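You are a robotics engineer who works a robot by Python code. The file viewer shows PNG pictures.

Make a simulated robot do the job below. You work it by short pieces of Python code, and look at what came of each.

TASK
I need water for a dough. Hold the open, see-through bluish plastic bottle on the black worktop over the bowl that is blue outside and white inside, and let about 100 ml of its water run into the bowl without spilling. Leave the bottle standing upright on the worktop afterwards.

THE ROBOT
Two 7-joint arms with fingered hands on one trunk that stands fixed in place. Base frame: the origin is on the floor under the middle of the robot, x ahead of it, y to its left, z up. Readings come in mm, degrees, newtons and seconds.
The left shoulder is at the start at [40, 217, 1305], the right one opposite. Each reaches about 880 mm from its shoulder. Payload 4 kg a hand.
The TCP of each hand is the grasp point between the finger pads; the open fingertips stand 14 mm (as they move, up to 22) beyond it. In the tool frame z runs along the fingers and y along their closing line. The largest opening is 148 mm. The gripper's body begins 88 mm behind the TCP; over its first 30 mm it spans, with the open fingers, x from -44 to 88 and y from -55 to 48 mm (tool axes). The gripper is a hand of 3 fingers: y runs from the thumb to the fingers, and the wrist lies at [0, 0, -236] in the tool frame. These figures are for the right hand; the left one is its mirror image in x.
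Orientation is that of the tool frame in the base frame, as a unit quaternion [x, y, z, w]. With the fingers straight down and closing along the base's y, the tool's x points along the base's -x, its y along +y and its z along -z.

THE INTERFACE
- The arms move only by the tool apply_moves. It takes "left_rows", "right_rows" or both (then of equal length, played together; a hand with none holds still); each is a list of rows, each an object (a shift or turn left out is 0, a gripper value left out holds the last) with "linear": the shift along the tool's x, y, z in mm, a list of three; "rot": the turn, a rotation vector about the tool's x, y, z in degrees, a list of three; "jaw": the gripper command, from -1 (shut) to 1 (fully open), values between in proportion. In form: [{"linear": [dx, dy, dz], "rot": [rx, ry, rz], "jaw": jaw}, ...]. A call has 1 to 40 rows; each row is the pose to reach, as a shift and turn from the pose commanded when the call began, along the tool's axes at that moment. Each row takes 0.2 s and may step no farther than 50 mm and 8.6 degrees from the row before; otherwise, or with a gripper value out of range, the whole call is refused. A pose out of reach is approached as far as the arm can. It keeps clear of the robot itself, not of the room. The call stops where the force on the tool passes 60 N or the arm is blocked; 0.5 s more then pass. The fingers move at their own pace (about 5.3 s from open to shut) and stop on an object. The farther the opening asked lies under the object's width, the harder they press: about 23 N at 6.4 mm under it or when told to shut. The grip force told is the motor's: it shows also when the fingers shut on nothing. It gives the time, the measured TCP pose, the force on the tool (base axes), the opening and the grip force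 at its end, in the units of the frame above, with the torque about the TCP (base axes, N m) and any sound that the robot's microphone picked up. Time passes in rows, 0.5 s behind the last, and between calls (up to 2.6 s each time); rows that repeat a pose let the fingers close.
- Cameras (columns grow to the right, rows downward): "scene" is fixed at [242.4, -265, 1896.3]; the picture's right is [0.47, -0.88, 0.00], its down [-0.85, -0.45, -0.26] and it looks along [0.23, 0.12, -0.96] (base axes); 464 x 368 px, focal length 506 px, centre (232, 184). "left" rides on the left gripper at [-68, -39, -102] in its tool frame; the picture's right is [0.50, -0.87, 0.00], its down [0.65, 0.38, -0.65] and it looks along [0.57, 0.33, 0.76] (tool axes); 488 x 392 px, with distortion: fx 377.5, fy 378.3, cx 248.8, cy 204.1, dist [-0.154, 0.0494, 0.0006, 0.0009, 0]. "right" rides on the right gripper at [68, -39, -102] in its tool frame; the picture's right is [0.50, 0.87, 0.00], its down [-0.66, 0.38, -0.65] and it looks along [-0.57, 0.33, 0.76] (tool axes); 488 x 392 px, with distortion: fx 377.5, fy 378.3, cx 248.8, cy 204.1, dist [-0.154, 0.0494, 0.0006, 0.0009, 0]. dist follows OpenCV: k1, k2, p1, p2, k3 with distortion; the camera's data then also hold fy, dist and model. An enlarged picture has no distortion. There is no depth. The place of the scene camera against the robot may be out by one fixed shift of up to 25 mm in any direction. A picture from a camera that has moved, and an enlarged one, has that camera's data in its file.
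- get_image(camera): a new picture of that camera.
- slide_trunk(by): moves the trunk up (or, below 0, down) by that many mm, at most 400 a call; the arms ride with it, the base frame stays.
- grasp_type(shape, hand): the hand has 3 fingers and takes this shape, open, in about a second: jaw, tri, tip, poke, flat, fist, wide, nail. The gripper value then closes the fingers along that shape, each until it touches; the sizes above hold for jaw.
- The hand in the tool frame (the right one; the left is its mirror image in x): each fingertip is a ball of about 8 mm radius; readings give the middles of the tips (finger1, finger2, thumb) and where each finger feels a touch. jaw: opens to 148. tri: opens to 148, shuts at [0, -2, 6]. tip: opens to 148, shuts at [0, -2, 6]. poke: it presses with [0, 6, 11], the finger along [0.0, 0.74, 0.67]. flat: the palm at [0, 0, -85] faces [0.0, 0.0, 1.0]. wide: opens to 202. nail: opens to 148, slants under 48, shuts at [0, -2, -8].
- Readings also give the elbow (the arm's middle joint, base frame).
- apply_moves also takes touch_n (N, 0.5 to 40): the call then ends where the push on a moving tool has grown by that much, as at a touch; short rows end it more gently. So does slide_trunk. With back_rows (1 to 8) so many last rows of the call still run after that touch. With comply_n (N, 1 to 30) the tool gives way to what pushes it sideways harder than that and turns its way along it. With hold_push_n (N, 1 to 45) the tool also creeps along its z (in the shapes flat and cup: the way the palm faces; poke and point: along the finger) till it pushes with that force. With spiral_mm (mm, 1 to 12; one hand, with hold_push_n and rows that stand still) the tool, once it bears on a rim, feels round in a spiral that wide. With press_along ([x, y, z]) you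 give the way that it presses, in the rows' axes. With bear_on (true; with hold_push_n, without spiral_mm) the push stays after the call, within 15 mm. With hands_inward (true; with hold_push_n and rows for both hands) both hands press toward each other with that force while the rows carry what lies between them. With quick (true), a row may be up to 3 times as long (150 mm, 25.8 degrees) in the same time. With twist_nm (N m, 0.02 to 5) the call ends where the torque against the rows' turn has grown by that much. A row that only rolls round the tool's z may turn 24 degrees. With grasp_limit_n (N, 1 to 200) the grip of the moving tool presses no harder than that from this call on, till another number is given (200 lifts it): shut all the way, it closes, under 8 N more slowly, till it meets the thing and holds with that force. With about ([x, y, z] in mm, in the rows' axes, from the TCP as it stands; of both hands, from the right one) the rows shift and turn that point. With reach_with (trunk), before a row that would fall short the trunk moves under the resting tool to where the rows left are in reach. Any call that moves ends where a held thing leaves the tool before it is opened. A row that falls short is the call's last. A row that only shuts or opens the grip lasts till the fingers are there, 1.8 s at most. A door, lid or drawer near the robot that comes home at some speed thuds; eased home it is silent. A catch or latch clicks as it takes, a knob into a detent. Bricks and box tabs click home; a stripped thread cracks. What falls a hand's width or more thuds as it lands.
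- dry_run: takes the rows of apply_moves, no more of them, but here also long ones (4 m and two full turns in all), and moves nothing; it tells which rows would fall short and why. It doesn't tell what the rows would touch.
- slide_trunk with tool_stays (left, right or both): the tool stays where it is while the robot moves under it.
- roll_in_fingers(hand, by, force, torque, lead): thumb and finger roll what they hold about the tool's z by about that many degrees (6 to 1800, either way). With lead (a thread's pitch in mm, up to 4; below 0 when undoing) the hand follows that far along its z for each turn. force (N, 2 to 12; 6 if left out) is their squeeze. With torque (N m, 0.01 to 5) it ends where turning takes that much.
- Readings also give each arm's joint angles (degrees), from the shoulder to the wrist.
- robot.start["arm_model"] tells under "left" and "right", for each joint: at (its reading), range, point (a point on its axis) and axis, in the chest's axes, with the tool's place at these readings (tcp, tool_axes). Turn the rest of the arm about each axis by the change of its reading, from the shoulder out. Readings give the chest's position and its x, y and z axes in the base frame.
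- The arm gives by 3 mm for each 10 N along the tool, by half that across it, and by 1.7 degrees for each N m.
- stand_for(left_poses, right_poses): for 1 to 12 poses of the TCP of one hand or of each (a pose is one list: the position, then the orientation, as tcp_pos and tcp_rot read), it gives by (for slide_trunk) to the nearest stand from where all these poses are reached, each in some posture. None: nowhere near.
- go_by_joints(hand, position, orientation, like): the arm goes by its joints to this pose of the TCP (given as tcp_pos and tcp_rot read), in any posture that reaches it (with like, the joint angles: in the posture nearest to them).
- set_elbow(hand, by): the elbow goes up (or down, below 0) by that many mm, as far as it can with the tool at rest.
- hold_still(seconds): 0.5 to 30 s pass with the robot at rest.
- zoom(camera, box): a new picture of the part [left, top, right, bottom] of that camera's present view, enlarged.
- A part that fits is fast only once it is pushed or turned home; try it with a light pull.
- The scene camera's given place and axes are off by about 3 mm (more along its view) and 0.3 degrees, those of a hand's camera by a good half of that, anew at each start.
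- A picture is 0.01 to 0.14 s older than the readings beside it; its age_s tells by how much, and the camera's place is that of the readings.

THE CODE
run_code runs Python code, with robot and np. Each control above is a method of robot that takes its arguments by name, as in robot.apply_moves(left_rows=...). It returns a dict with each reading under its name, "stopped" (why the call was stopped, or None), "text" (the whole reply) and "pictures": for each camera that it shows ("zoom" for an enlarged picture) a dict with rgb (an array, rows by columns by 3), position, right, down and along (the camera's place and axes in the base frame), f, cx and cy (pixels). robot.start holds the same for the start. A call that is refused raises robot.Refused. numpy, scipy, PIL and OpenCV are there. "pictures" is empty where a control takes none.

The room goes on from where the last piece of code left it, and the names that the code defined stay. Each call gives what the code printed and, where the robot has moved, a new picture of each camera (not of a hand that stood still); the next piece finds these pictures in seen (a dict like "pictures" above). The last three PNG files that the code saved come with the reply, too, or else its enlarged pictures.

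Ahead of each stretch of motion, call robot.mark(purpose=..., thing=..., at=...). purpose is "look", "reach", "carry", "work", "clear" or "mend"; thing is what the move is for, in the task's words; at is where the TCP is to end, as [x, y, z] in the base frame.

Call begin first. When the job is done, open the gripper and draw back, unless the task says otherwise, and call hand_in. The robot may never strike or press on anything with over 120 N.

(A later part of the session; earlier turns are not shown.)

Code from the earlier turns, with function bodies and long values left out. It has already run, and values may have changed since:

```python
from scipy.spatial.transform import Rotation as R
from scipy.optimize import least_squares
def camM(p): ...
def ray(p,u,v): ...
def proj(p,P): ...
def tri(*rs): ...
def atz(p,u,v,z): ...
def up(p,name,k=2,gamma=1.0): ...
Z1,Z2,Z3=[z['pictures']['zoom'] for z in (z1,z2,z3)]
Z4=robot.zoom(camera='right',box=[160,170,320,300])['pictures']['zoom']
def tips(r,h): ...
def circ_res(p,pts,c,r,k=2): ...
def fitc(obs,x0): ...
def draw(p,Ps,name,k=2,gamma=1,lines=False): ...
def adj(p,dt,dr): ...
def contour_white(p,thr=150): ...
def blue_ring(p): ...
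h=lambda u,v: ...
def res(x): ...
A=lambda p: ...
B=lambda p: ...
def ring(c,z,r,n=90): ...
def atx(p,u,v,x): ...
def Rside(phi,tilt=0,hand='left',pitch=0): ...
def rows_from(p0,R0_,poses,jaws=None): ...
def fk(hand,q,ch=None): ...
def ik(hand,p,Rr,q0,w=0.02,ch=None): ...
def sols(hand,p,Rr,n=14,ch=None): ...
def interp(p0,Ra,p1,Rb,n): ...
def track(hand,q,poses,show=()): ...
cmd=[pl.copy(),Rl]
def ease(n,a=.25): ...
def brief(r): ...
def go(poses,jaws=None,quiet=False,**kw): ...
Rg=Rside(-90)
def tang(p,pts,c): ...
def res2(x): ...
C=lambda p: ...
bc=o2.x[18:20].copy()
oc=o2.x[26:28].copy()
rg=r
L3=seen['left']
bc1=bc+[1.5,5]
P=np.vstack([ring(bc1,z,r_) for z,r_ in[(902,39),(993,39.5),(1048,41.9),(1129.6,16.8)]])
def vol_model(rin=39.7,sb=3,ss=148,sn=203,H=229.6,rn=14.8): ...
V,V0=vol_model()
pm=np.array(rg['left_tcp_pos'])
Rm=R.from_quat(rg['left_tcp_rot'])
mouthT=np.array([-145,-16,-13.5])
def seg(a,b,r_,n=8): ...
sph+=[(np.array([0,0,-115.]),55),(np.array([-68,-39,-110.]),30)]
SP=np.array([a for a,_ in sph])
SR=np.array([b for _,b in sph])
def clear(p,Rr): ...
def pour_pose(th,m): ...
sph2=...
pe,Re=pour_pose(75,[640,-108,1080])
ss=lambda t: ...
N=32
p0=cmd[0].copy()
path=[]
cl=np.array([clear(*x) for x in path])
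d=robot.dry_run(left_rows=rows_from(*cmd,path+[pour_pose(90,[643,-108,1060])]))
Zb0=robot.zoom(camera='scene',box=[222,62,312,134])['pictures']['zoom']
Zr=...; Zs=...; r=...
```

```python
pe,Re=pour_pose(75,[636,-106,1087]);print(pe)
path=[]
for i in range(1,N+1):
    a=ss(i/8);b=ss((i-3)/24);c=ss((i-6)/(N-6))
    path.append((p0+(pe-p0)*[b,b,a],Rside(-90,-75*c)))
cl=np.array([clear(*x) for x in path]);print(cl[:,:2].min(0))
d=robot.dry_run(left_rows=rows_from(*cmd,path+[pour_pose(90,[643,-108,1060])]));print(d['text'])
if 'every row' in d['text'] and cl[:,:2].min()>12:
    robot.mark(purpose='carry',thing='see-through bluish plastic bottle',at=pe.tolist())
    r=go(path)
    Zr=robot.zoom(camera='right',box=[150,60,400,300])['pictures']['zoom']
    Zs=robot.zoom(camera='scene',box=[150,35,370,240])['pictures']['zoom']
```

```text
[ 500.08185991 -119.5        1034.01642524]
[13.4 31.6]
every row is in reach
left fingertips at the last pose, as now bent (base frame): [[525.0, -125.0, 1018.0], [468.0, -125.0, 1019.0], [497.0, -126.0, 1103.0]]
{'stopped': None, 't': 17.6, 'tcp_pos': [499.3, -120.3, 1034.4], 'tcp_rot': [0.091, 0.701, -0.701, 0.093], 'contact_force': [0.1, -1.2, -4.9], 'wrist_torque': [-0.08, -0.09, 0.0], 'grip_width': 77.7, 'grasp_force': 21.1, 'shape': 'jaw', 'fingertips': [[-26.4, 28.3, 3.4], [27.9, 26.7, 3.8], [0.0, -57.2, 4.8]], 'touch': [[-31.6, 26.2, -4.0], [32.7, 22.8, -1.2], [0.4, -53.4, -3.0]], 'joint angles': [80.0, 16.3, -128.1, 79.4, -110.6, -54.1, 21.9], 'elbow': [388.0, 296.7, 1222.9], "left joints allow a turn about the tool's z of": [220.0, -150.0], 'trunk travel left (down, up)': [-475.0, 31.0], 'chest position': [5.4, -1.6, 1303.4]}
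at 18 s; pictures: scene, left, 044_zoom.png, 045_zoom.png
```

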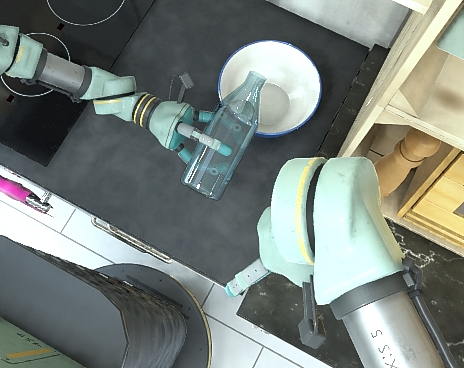

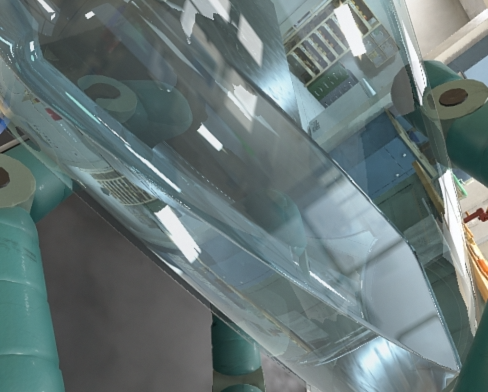

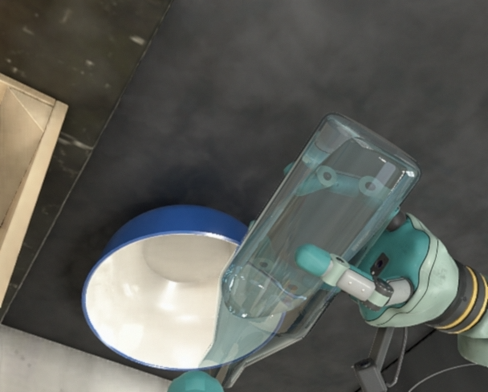

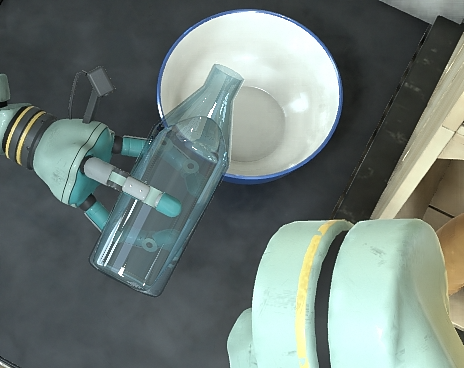

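```python
robot.mark(purpose='work',thing='water from the bottle into the bowl',at=cmd[0].tolist())
w0=robot.hold_still(seconds=5);print(w0['text'])
def bottle_pts(r,dth=0):
    p=np.array(r['left_tcp_pos']);Rr=R.from_quat(r['left_tcp_rot']);out=[]
    for sv,rr_ in[(0,39),(5,41.8),(148,41.8),(203,16.8),(229.6,16.8)]:
        t=np.linspace(0,2*np.pi,60);out.append(np.c_[np.full(60,84.6-sv),-16+rr_*np.cos(t),-13.5+rr_*np.sin(t)])
    return p+Rr.apply(np.vstack(out))
Zs=robot.zoom(camera='scene',box=[165,62,305,205])['pictures']['zoom']
Zr=robot.zoom(camera='right',box=[235,118,415,312])['pictures']['zoom']
L4=robot.get_image(camera='left')['pictures']['left']
draw(A(Zs),bottle_pts(w0),'a.png',3,.8,True);draw(B(Zr),bottle_pts(w0),'b.png',3,.8,True);up(L4,'c.png',2)
```

```text
t: 22.6
left_tcp_pos: [499.4, -120.2, 1034.5]
left_tcp_rot: [0.092, 0.701, -0.701, 0.094]
left_contact_force: [-0.1, 0.0, -4.8]
left_mean force: [-0.03, -0.04, -4.9]
left_wrist_torque: [-0.07, -0.05, 0.02]
left_grip_width: 77.7
left_grasp_force: 21.0
left_shape: jaw
left_fingertips: [[-26.4, 28.3, 3.4], [27.9, 26.7, 3.8], [0.0, -57.2, 4.8]]
left_touch: [[-32.1, 26.1, -4.2], [31.5, 22.9, -2.4], [0.5, -53.3, -2.0]]
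left_joint angles: [80.0, 16.3, -128.1, 79.4, -110.6, -54.1, 21.9]
left_elbow: [387.8, 296.6, 1225.5]
right_tcp_pos: [351.8, -285.7, 1282.4]
right_tcp_rot: [0.001, 1.0, 0.002, 0.0]
right_contact_force: [0.3, -0.4, -1.1]
right_mean force: [-0.06, 0.02, 0.06]
right_wrist_torque: [0.0, 0.01, 0.03]
right_grip_width: 147.9
right_grasp_force: 0.1
right_shape: jaw
right_fingertips: [[71.0, 40.9, 6.4], [-70.5, 41.7, 6.1], [-0.5, -81.7, 5.5]]
right_joint angles: [-19.4, 130.9, 40.6, 120.3, -80.2, 98.9, 108.9]
right_elbow: [147.2, -479.8, 1537.2]
trunk travel left (down, up): [-475.0, 31.0]
chest position: [5.3, -1.6, 1303.4]
chest axes: [[1.0, 0.0, -0.0046], [0.0, 1.0, 0.0012], [0.0046, -0.0012, 1.0]]
at 23 s; pictures: scene, a.png, b.png, c.png
```

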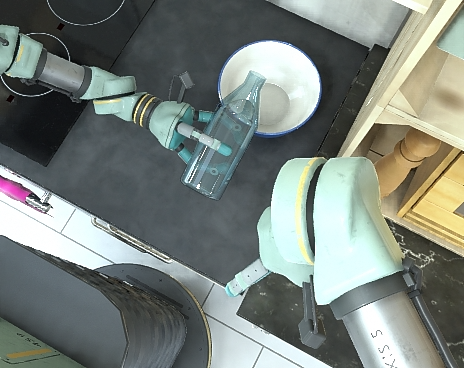

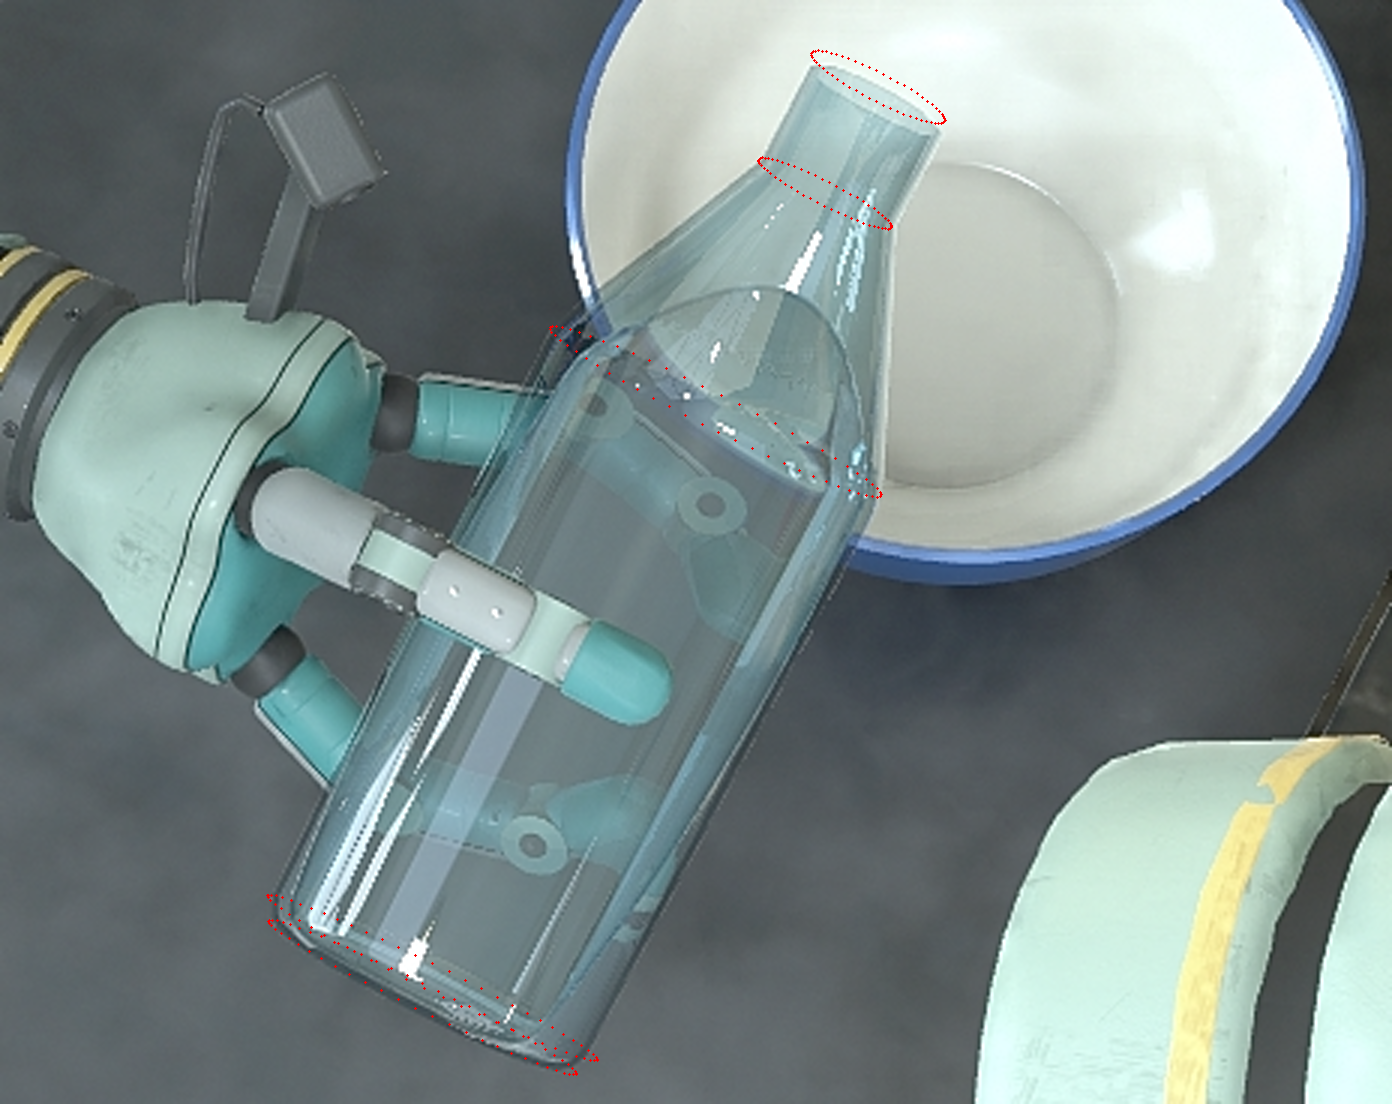

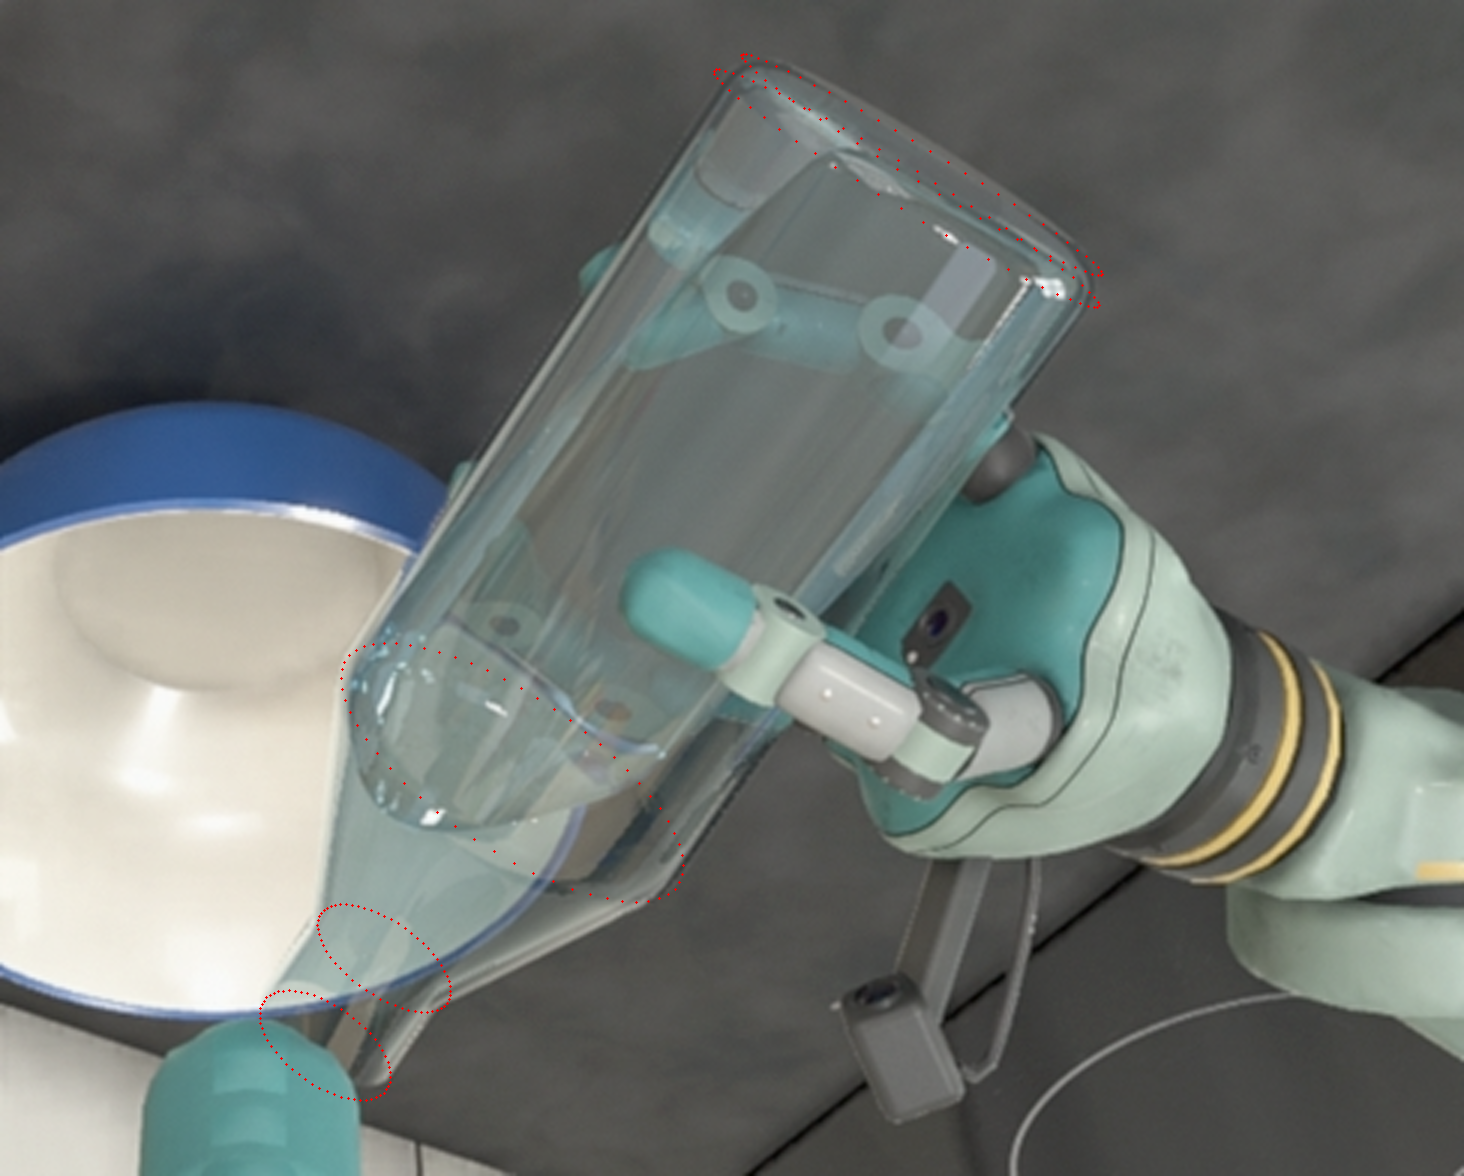

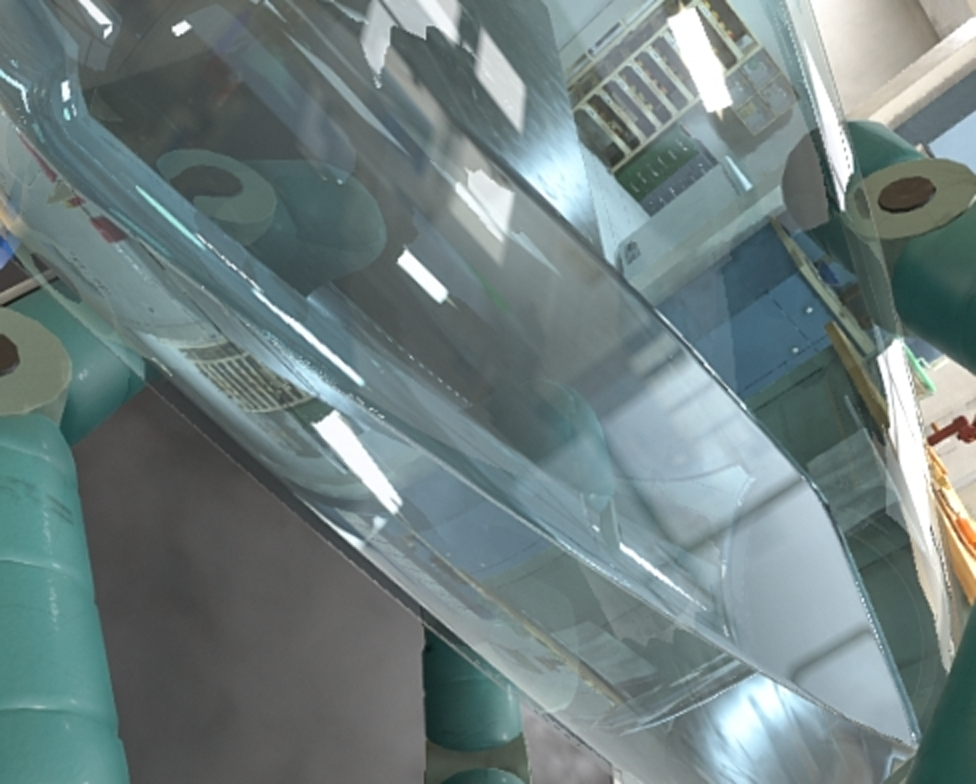

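```python
def mouth_at(th):
    return [np.interp(th,[75,82,86,90],[636,643,646,647]),-106,np.interp(th,[75,82,86,90],[1087,1069,1061,1055])]
print([(th,*map(float,clear(*pour_pose(th,mouth_at(th))))) for th in(75,78,80,82,84,86,88,90)])
TH=[75.]
def tilt(th,n,hold=0,a=.4,**kw):
    ths=list(TH[0]+(th-TH[0])*ease(n,a))+[th]*hold
    r=go([pour_pose(t,mouth_at(t)) for t in ths],**kw);TH[0]=th;return r
def true_tilt(r):return np.degrees(np.arccos(R.from_quat(r['left_tcp_rot']).apply([-1,0,0])[2]))
robot.mark(purpose='work',thing='water from the bottle into the bowl',at=pour_pose(85,mouth_at(85))[0].tolist())
r=tilt(81.3,9);print(true_tilt(r))
BOX=[215,52,325,140]
Zs=robot.zoom(camera='scene',box=BOX)['pictures']['zoom']
Zr=robot.zoom(camera='right',box=[200,180,350,300])['pictures']['zoom']
draw(A(Zs),bottle_pts(r),'a.png',3,1,True);draw(B(Zr),bottle_pts(r),'b.png',2,1,True)
```

```text
[(75, 13.4, 31.6, 972.5), (78, 11.2, 28.0, 974.3), (80, 9.8, 25.5, 975.6), (82, 8.6, 23.1, 976.9), (84, 8.6, 21.8, 978.9), (86, 8.5, 20.5, 979.9), (88, 9.7, 20.4, 981.9), (90, 10.9, 20.4, 984.0)]
{'stopped': None, 't': 24.6, 'tcp_pos': [499.8, -119.3, 1034.1], 'tcp_rot': [-0.053, -0.704, 0.706, -0.053], 'contact_force': [-0.3, 0.9, -4.3], 'wrist_torque': [-0.07, -0.03, 0.0], 'grip_width': 75.9, 'grasp_force': 21.3, 'shape': 'jaw', 'fingertips': [[-25.8, 28.8, 2.8], [26.2, 28.1, 3.4], [0.0, -54.6, 5.2]], 'touch': [[-29.4, 26.0, -4.3], [30.1, 25.7, -1.4], [-0.2, -51.6, -3.5]], 'joint angles': [79.0, 16.5, -127.0, 78.5, -112.5, -53.9, 29.6], 'elbow': [386.6, 298.4, 1221.5], "left joints allow a turn about the tool's z of": [230.0, -140.0], 'trunk travel left (down, up)': [-475.0, 31.0], 'chest position': [6.1, -1.4, 1305.0]}
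81.40150693796862
at 25 s; pictures: scene, left, a.png, b.png
```

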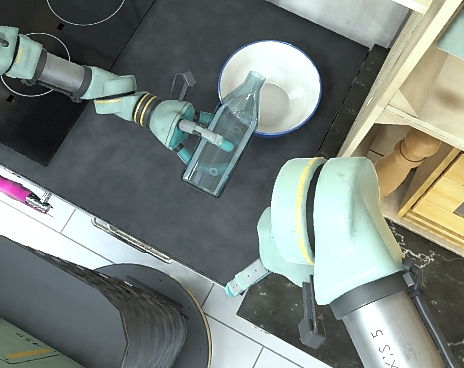

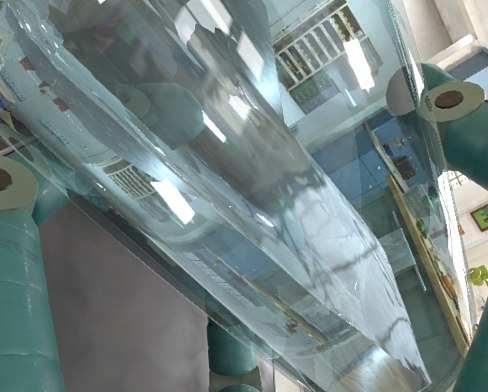

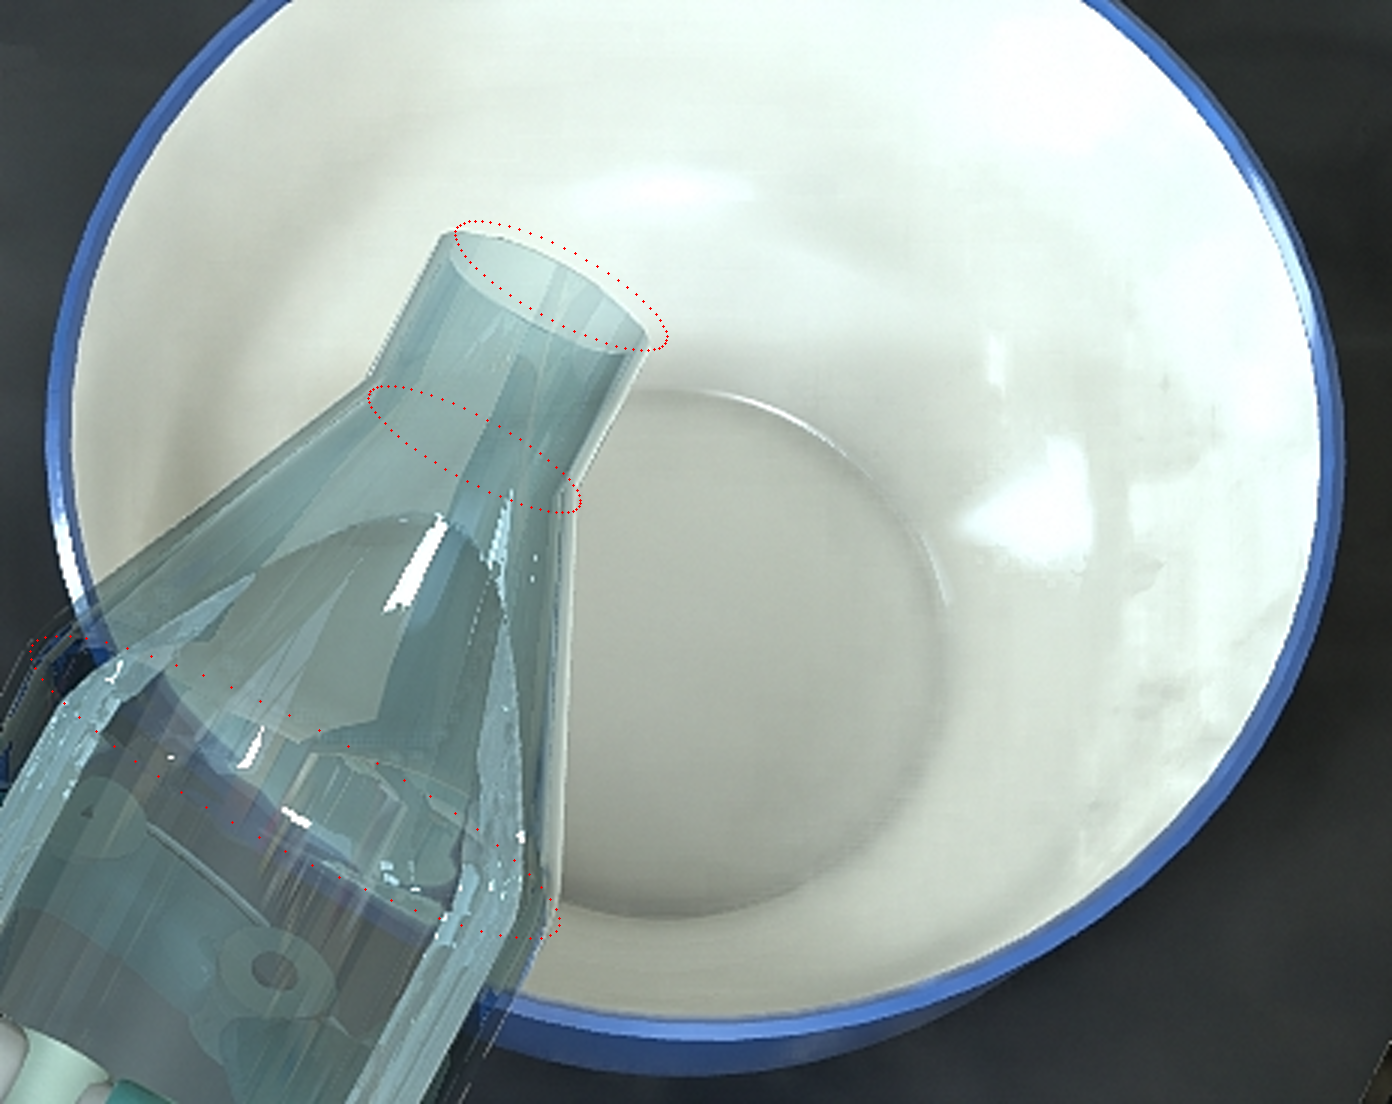

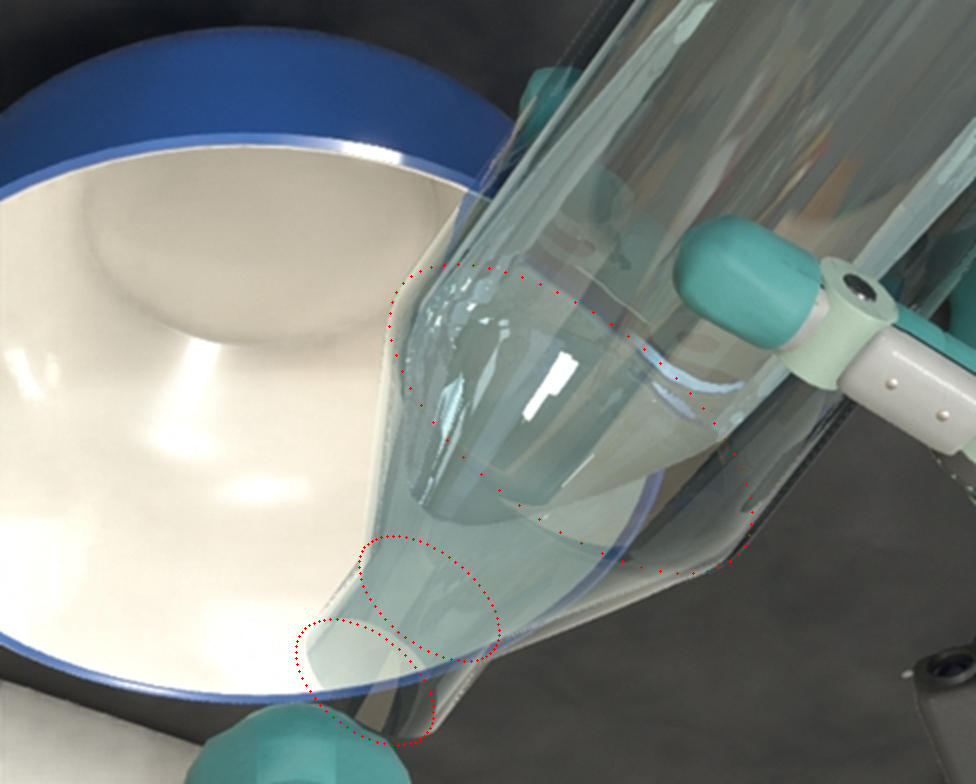

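```python
Zs=robot.zoom(camera='scene',box=BOX)['pictures']['zoom']
Zs2=robot.zoom(camera='scene',box=[165,62,305,205])['pictures']['zoom']
L5=robot.get_image(camera='left')['pictures']['left']
up(Zs,'a.png',3);up(Zs2,'b.png',2);up(L5,'c.png',2)
```

```text
at 25 s; pictures: a.png, b.png, c.png
```

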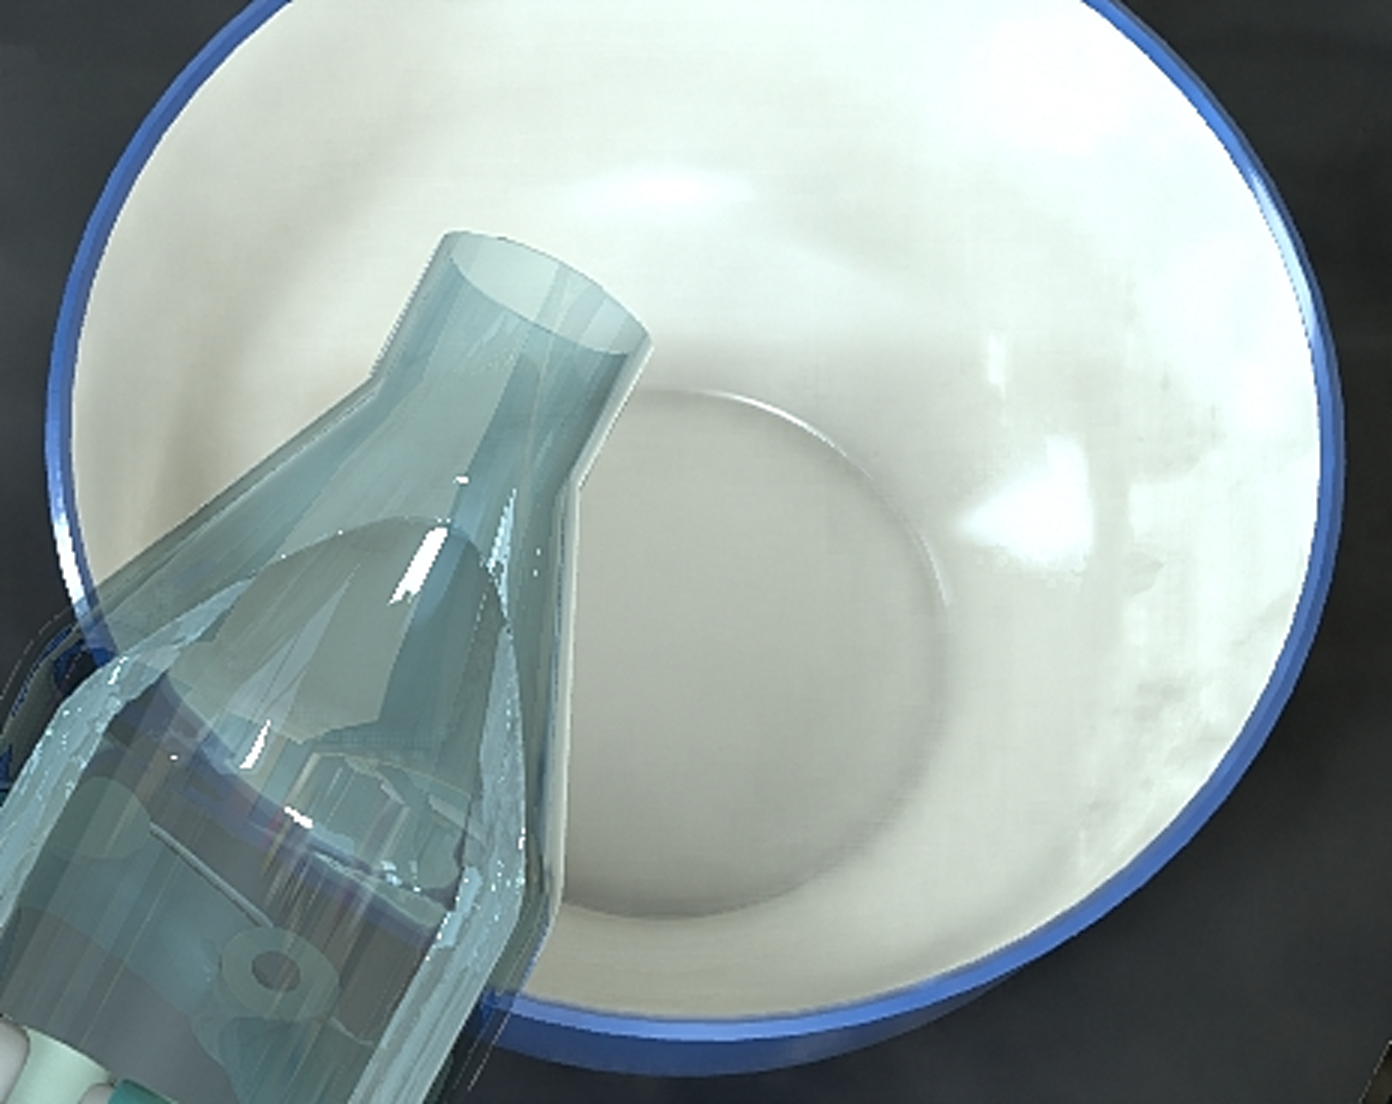

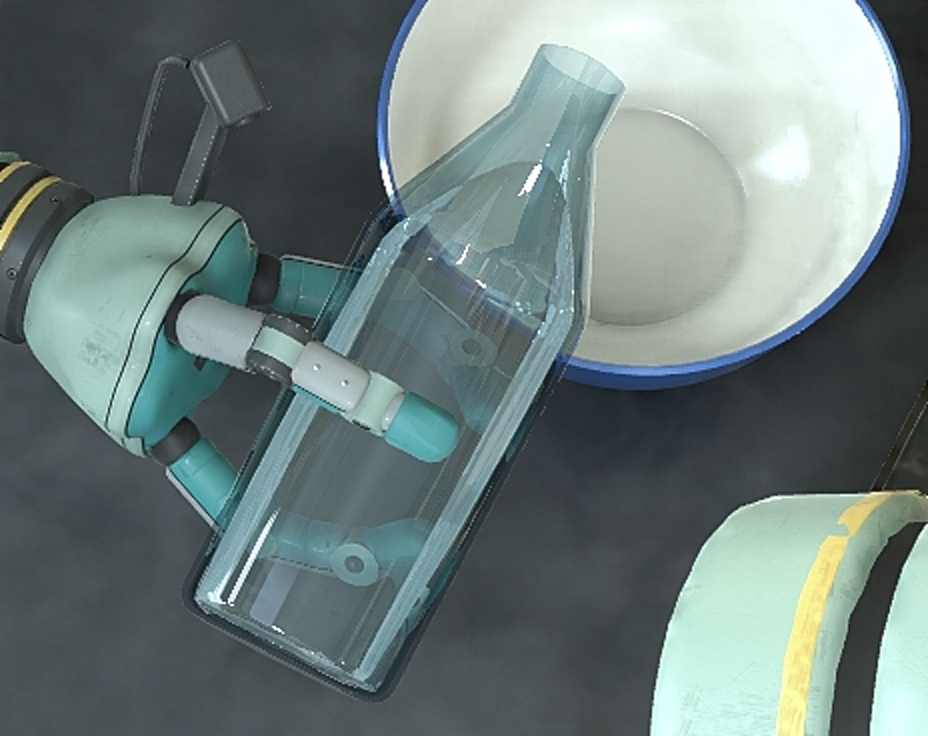

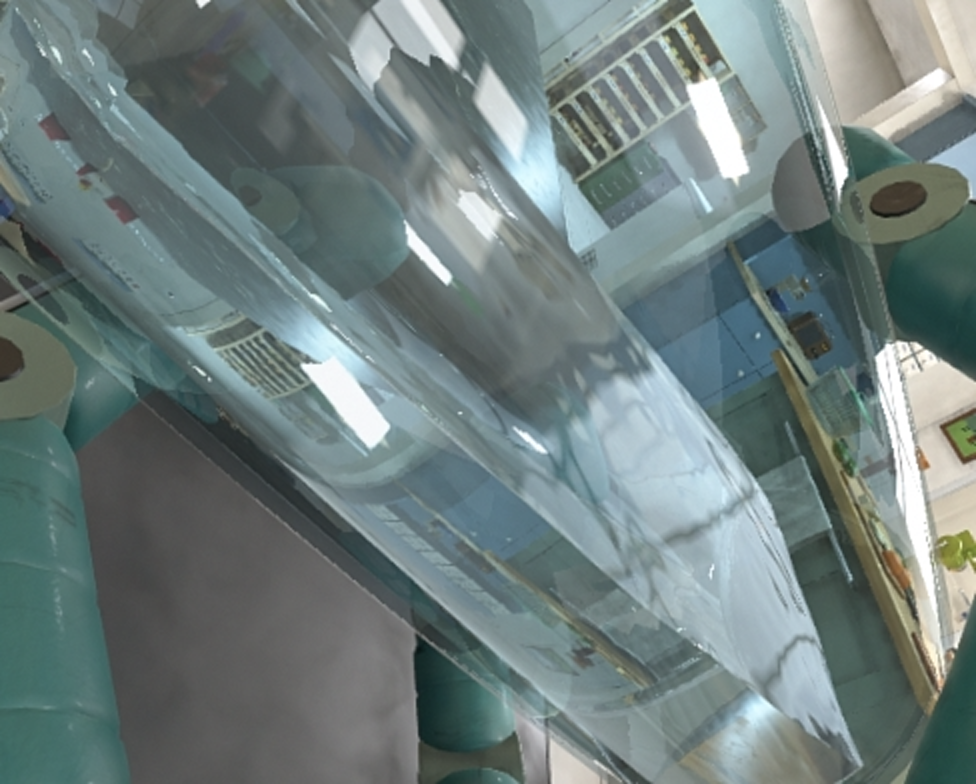

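```python
log=[]
def snap(r,name=None):
    z=robot.zoom(camera='scene',box=BOX)['pictures']['zoom']
    mf=r.get('left_mean force');log.append((r,z))
    print('t',r['t'],'tilt',round(true_tilt(r),2),'F',r['left_contact_force'][2],'mean',mf,'ml',None if mf is None else round((4.9+mf[2])/9.81*1000),'w',r['left_grip_width'],r['left_fingertips'],r['stopped'],[ (k,v) for k,v in r.items() if 'sound' in k or 'heard' in k])
    if name:up(z,name,2)
    return z
r=tilt(85,9,quiet=True);snap(r,'a.png')
r=robot.hold_still(seconds=1.5);snap(r,'b.png')
```

```text
t 27.8 tilt 84.98 F -5.7 mean None ml None w 75.9 [[-25.8, 28.8, 2.8], [26.2, 28.1, 3.4], [0.0, -54.6, 5.2]] None []
t 30.4 tilt 84.97 F -4.3 mean [0.06, -0.09, -4.88] ml 2 w 75.9 [[-25.8, 28.8, 2.8], [26.2, 28.1, 3.4], [0.0, -54.6, 5.2]] None []
at 31 s; pictures: scene, left, a.png, b.png
```

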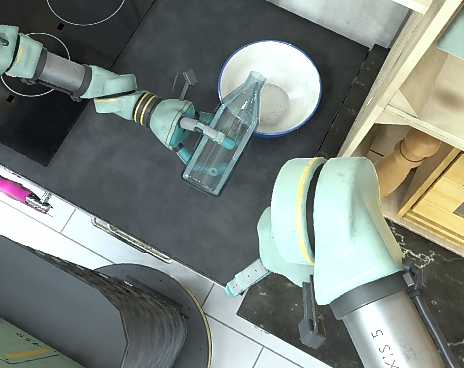

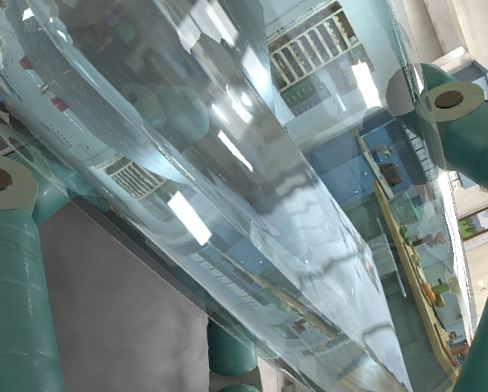

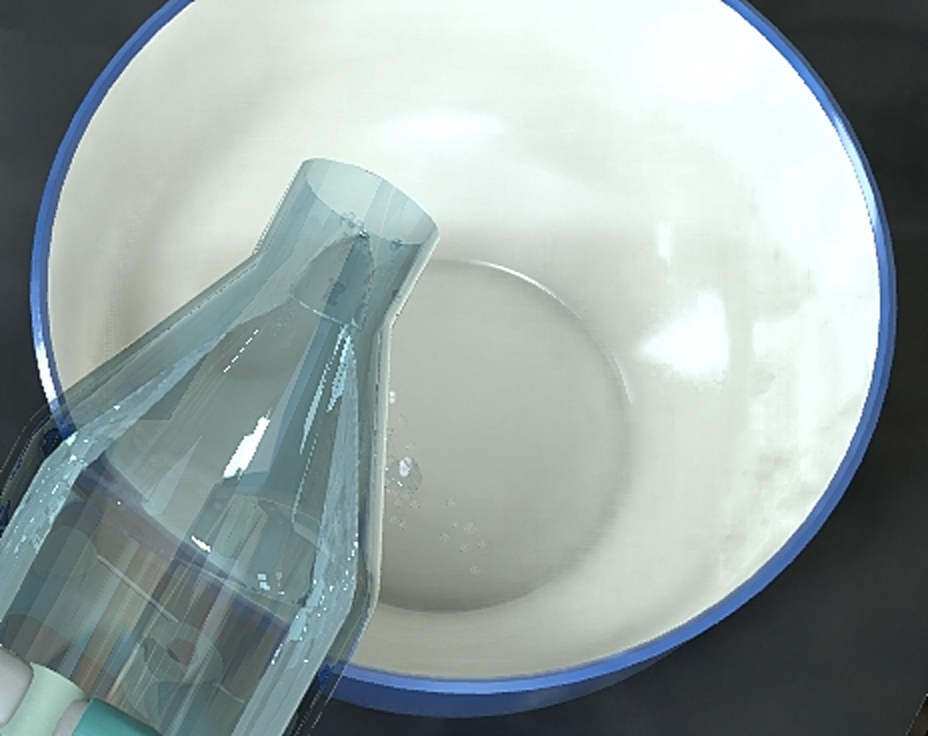

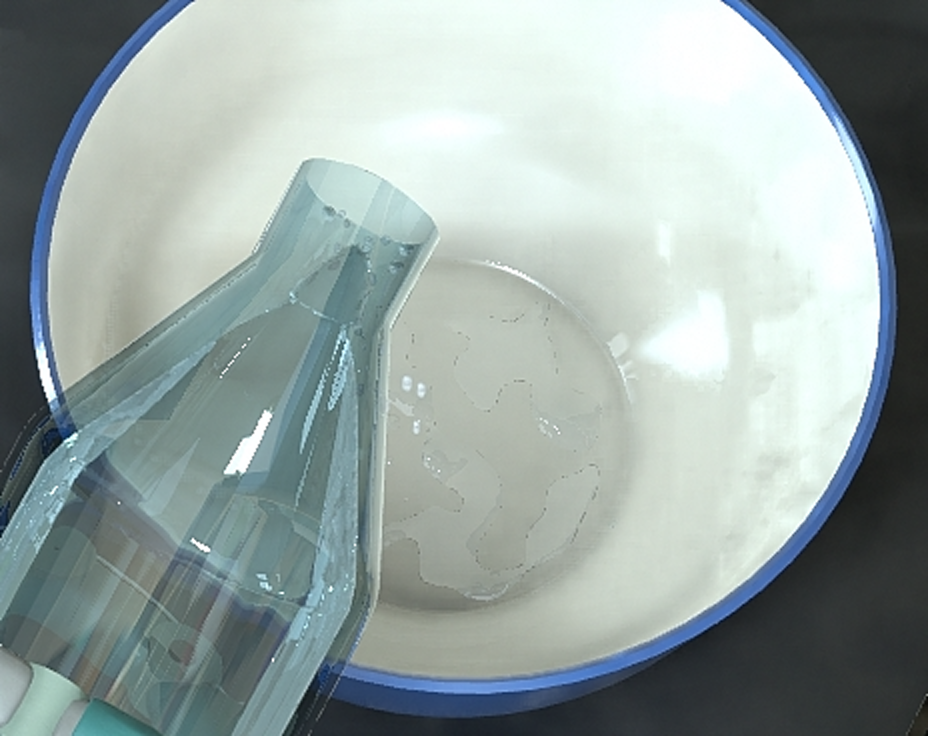

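```python
r=tilt(87.2,5,quiet=True)
ms=[];t0=r['t']
for i in range(14):
    r=robot.hold_still(seconds=1.4)
    ml=(4.9+r['left_mean force'][2])/9.81*1000;ms.append((r['t']-.7,ml))
    m=np.array(ms[-4:])
    if len(m)>=3:
        sl_=np.clip(np.polyfit(m[:,0],m[:,1],1)[0],0,20);est=m[:,1].mean()+sl_*(r['t']+.5-m[:,0].mean())
    else: sl_=np.nan;est=ml+8
    print(r['t'],TH[0],round(ml),round(est),round(sl_,1),r['left_grip_width'])
    if est>=97:break
    if i in(4,7,10) and est<85: tilt(TH[0]+.5,2,quiet=True)
r=tilt(81,6,quiet=True)
r=robot.hold_still(seconds=5);z=snap(r,'a.png')
Zr=robot.zoom(camera='right',box=[170,180,320,300])['pictures']['zoom'];up(Zr,'b.png',2)
```

```text
37.6 87.2 33 41 nan 75.9
39.3 87.2 52 60 nan 75.9
41.1 87.2 61 73 8.1 75.9
42.8 87.2 50 62 3.5 75.9
44.5 87.2 51 54 0.0 75.9
47.2 87.7 72 68 2.1 75.9
48.9 87.7 86 91 6.2 75.9
50.6 87.7 90 101 6.6 75.9
t 57.6 tilt 81.24 F -4.0 mean [0.08, -0.03, -3.86] ml 106 w 75.9 [[-25.8, 28.8, 2.8], [26.2, 28.1, 3.4], [0.0, -54.6, 5.2]] None []
at 58 s; pictures: scene, left, a.png, b.png
```

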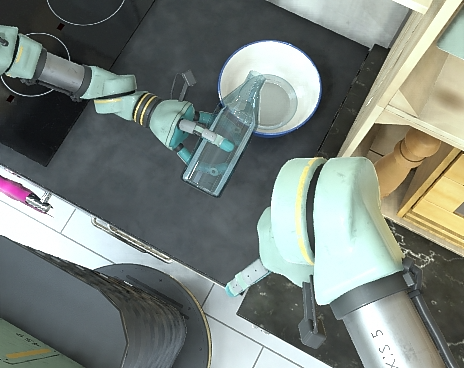

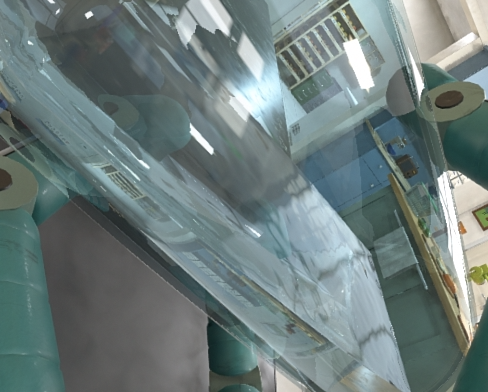

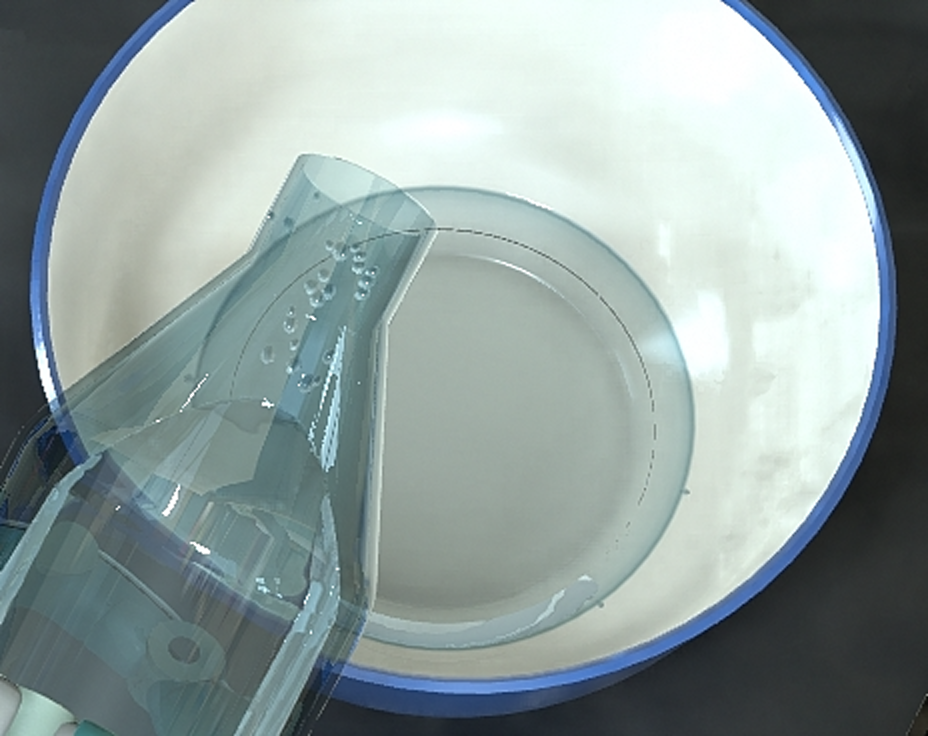

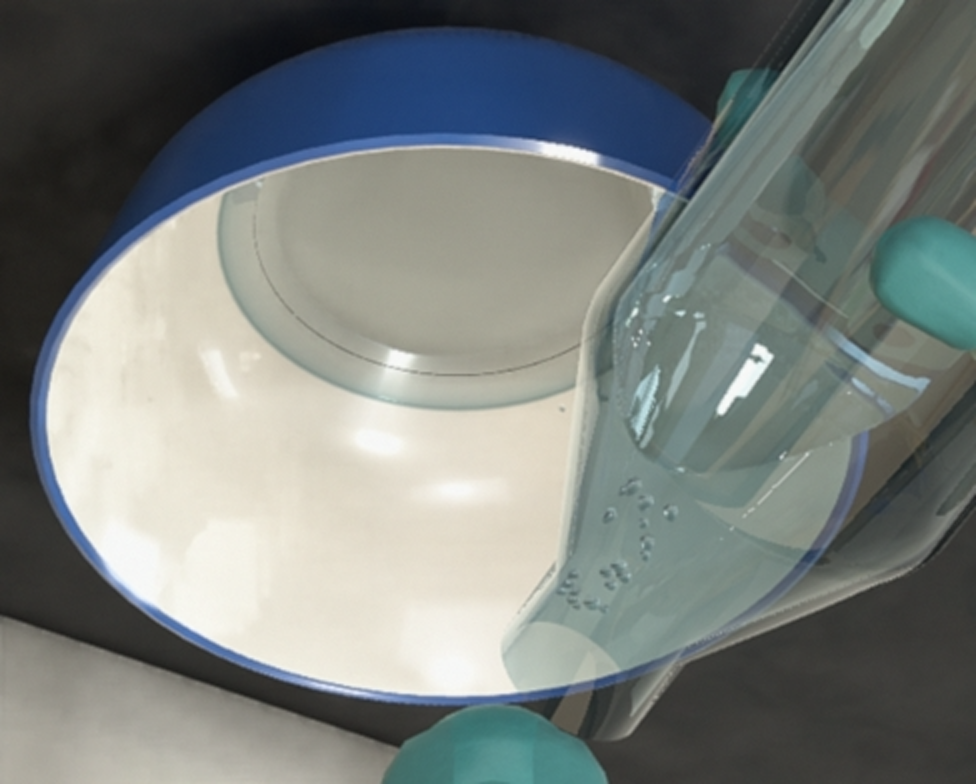

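```python
ws=[(440,185),(560,211),(650,290),(694,420),(665,535),(590,610),(450,649),(380,641),(200,375),(280,240)]
wr=[(218,230),(240,305),(310,370),(400,403),(470,409),(560,395)]
fw=fitc([(A(z),ws,2),(B(Zr),wr,2)],[667,-120,920,61]);print(fw)
fb=fitc([(A(Z3),[(156,230),(290,232),(223,171),(224,294)],1),(A(Zb0),[(116,212),(349,215),(235,108),(232,323)],1),(B(Z4),[(328,250),(657,255),(490,377),(365,325),(620,335)],2)],[667,-120,908,47]);print(fb)
for nm,obs in(('water',[(A(z),ws,2),(B(Zr),wr,2)]),('floor',[(A(Zb0),[(116,212),(349,215),(235,108),(232,323)],1),(B(Z4),[(328,250),(657,255),(490,377),(365,325),(620,335)],2)])):
    for ob in obs:
        oo=least_squares(lambda x:circ_res(ob[0],ob[1],[*oc,x[0]],x[1],ob[2]),[915,55]);print(nm,oo.x.round(1),np.abs(oo.fun).max().round(1))
hh=fw[0][2]-fb[0][2];r1,r2=fw[0][3],fb[0][3];print(hh,np.pi*hh*(r1*r1+r1*r2+r2*r2)/3000)
```

```text
(array([ 667.3, -120.1,  919.7,   62.1]), np.float64(1.22))
(array([ 666.4, -119.6,  909. ,   47.4]), np.float64(1.67))
water [920.5  62.2] 1.4
water [920.2  61.9] 1.1
floor [908.1  47.7] 0.4
floor [908.9  47.1] 1.9
10.700000000000045 101.3685103747282
at 58 s; pictures: none, as the robot has not moved
```

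```python
pd_=np.array([427.5,-198,983.5]);p0=cmd[0].copy();N=28;path=[]
for i in range(1,N+1):
    b=ss(i/22);c=ss(i/24);a=ss((i-16)/12)
    path.append((p0+(pd_+[0,0,9]-p0)*[ss(i/18),b,a],Rside(-90,-81*(1-c))))
cl=np.array([clear(*x) for x in path]);print(cl[:,:2].min(0),cl[:,2].min())
d=robot.dry_run(left_rows=rows_from(*cmd,path));print(d['text'])
if 'every row' in d['text'] and cl[:,:2].min()>8:
    robot.mark(purpose='carry',thing='see-through bluish plastic bottle',at=pd_.tolist())
    r=go(path)
    if not r['stopped']:
        r=go([(pd_+[0,0,dz],Rg) for dz in(7,5,3.5,2,1,0,-1,-2,-3)],touch_n=3)
    Zr=robot.zoom(camera='right',box=[225,20,405,200])['pictures']['zoom']
    P=np.vstack([ring(bc,z_,r_) for z_,r_ in[(902,39),(1048,41.9),(1129.6,16.8)]])
    draw(B(Zr),P,'a.png',2,.8,True)
```

```text
[ 9.7 24.9] 907.9
every row is in reach
left fingertips at the last pose, as now bent (base frame): [[456.0, -201.0, 1019.0], [455.0, -201.0, 968.0], [372.0, -203.0, 994.0]]
{'stopped': None, 't': 63.3, 'tcp_pos': [426.9, -197.8, 995.2], 'tcp_rot': [0.5, 0.501, -0.5, 0.499], 'contact_force': [-0.2, 0.1, -3.1], 'wrist_torque': [-0.04, -0.06, 0.02], 'grip_width': 75.8, 'grasp_force': 21.0, 'shape': 'jaw', 'fingertips': [[-24.1, 29.0, 2.9], [26.6, 27.4, 2.7], [0.0, -54.6, 5.2]], 'touch': [[-28.4, 26.4, -4.4], [27.1, 23.6, -2.3], [0.7, -52.6, -2.5]], 'joint angles': [63.4, 13.5, -110.2, 83.6, -126.4, -32.7, -64.9], 'elbow': [359.7, 275.8, 1135.4], "left joints allow a turn about the tool's z of": [130.0, -240.0], 'trunk travel left (down, up)': [-475.0, 31.0], 'chest position': [5.6, -1.9, 1304.9]}
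{'stopped': "stopped in row 8 (left hand): the force on the tool changed by as much as was asked; the commanded pose now lies on the row's line, as far along as the tool got", 't': 65.5, 'tcp_pos': [426.9, -198.6, 986.2], 'tcp_rot': [0.5, 0.501, -0.5, 0.499], 'contact_force': [-0.1, -0.2, -1.2], 'wrist_torque': [0.0, -0.04, 0.0], 'grip_width': 75.1, 'grasp_force': 20.9, 'shape': 'jaw', 'fingertips': [[-22.6, 29.0, 3.0], [25.4, 27.4, 3.3], [0.0, -54.6, 5.2]], 'touch': [[-27.7, 25.8, -3.5], [27.5, 24.0, -1.9], [0.6, -51.7, -3.1]], 'joint angles': [62.7, 12.9, -110.8, 81.9, -126.7, -34.0, -64.2], 'elbow': [356.0, 269.8, 1131.4], "left joints allow a turn about the tool's z of": [130.0, -240.0], 'trunk travel left (down, up)': [-476.0, 30.0], 'chest position': [4.6, -1.9, 1306.4], 'stopped in row 8 (left hand)': "the force on the tool changed by as much as was asked; the commanded pose now lies on the row's line, as far along as the tool got"}
at 65 s; pictures: scene, left, a.png
```

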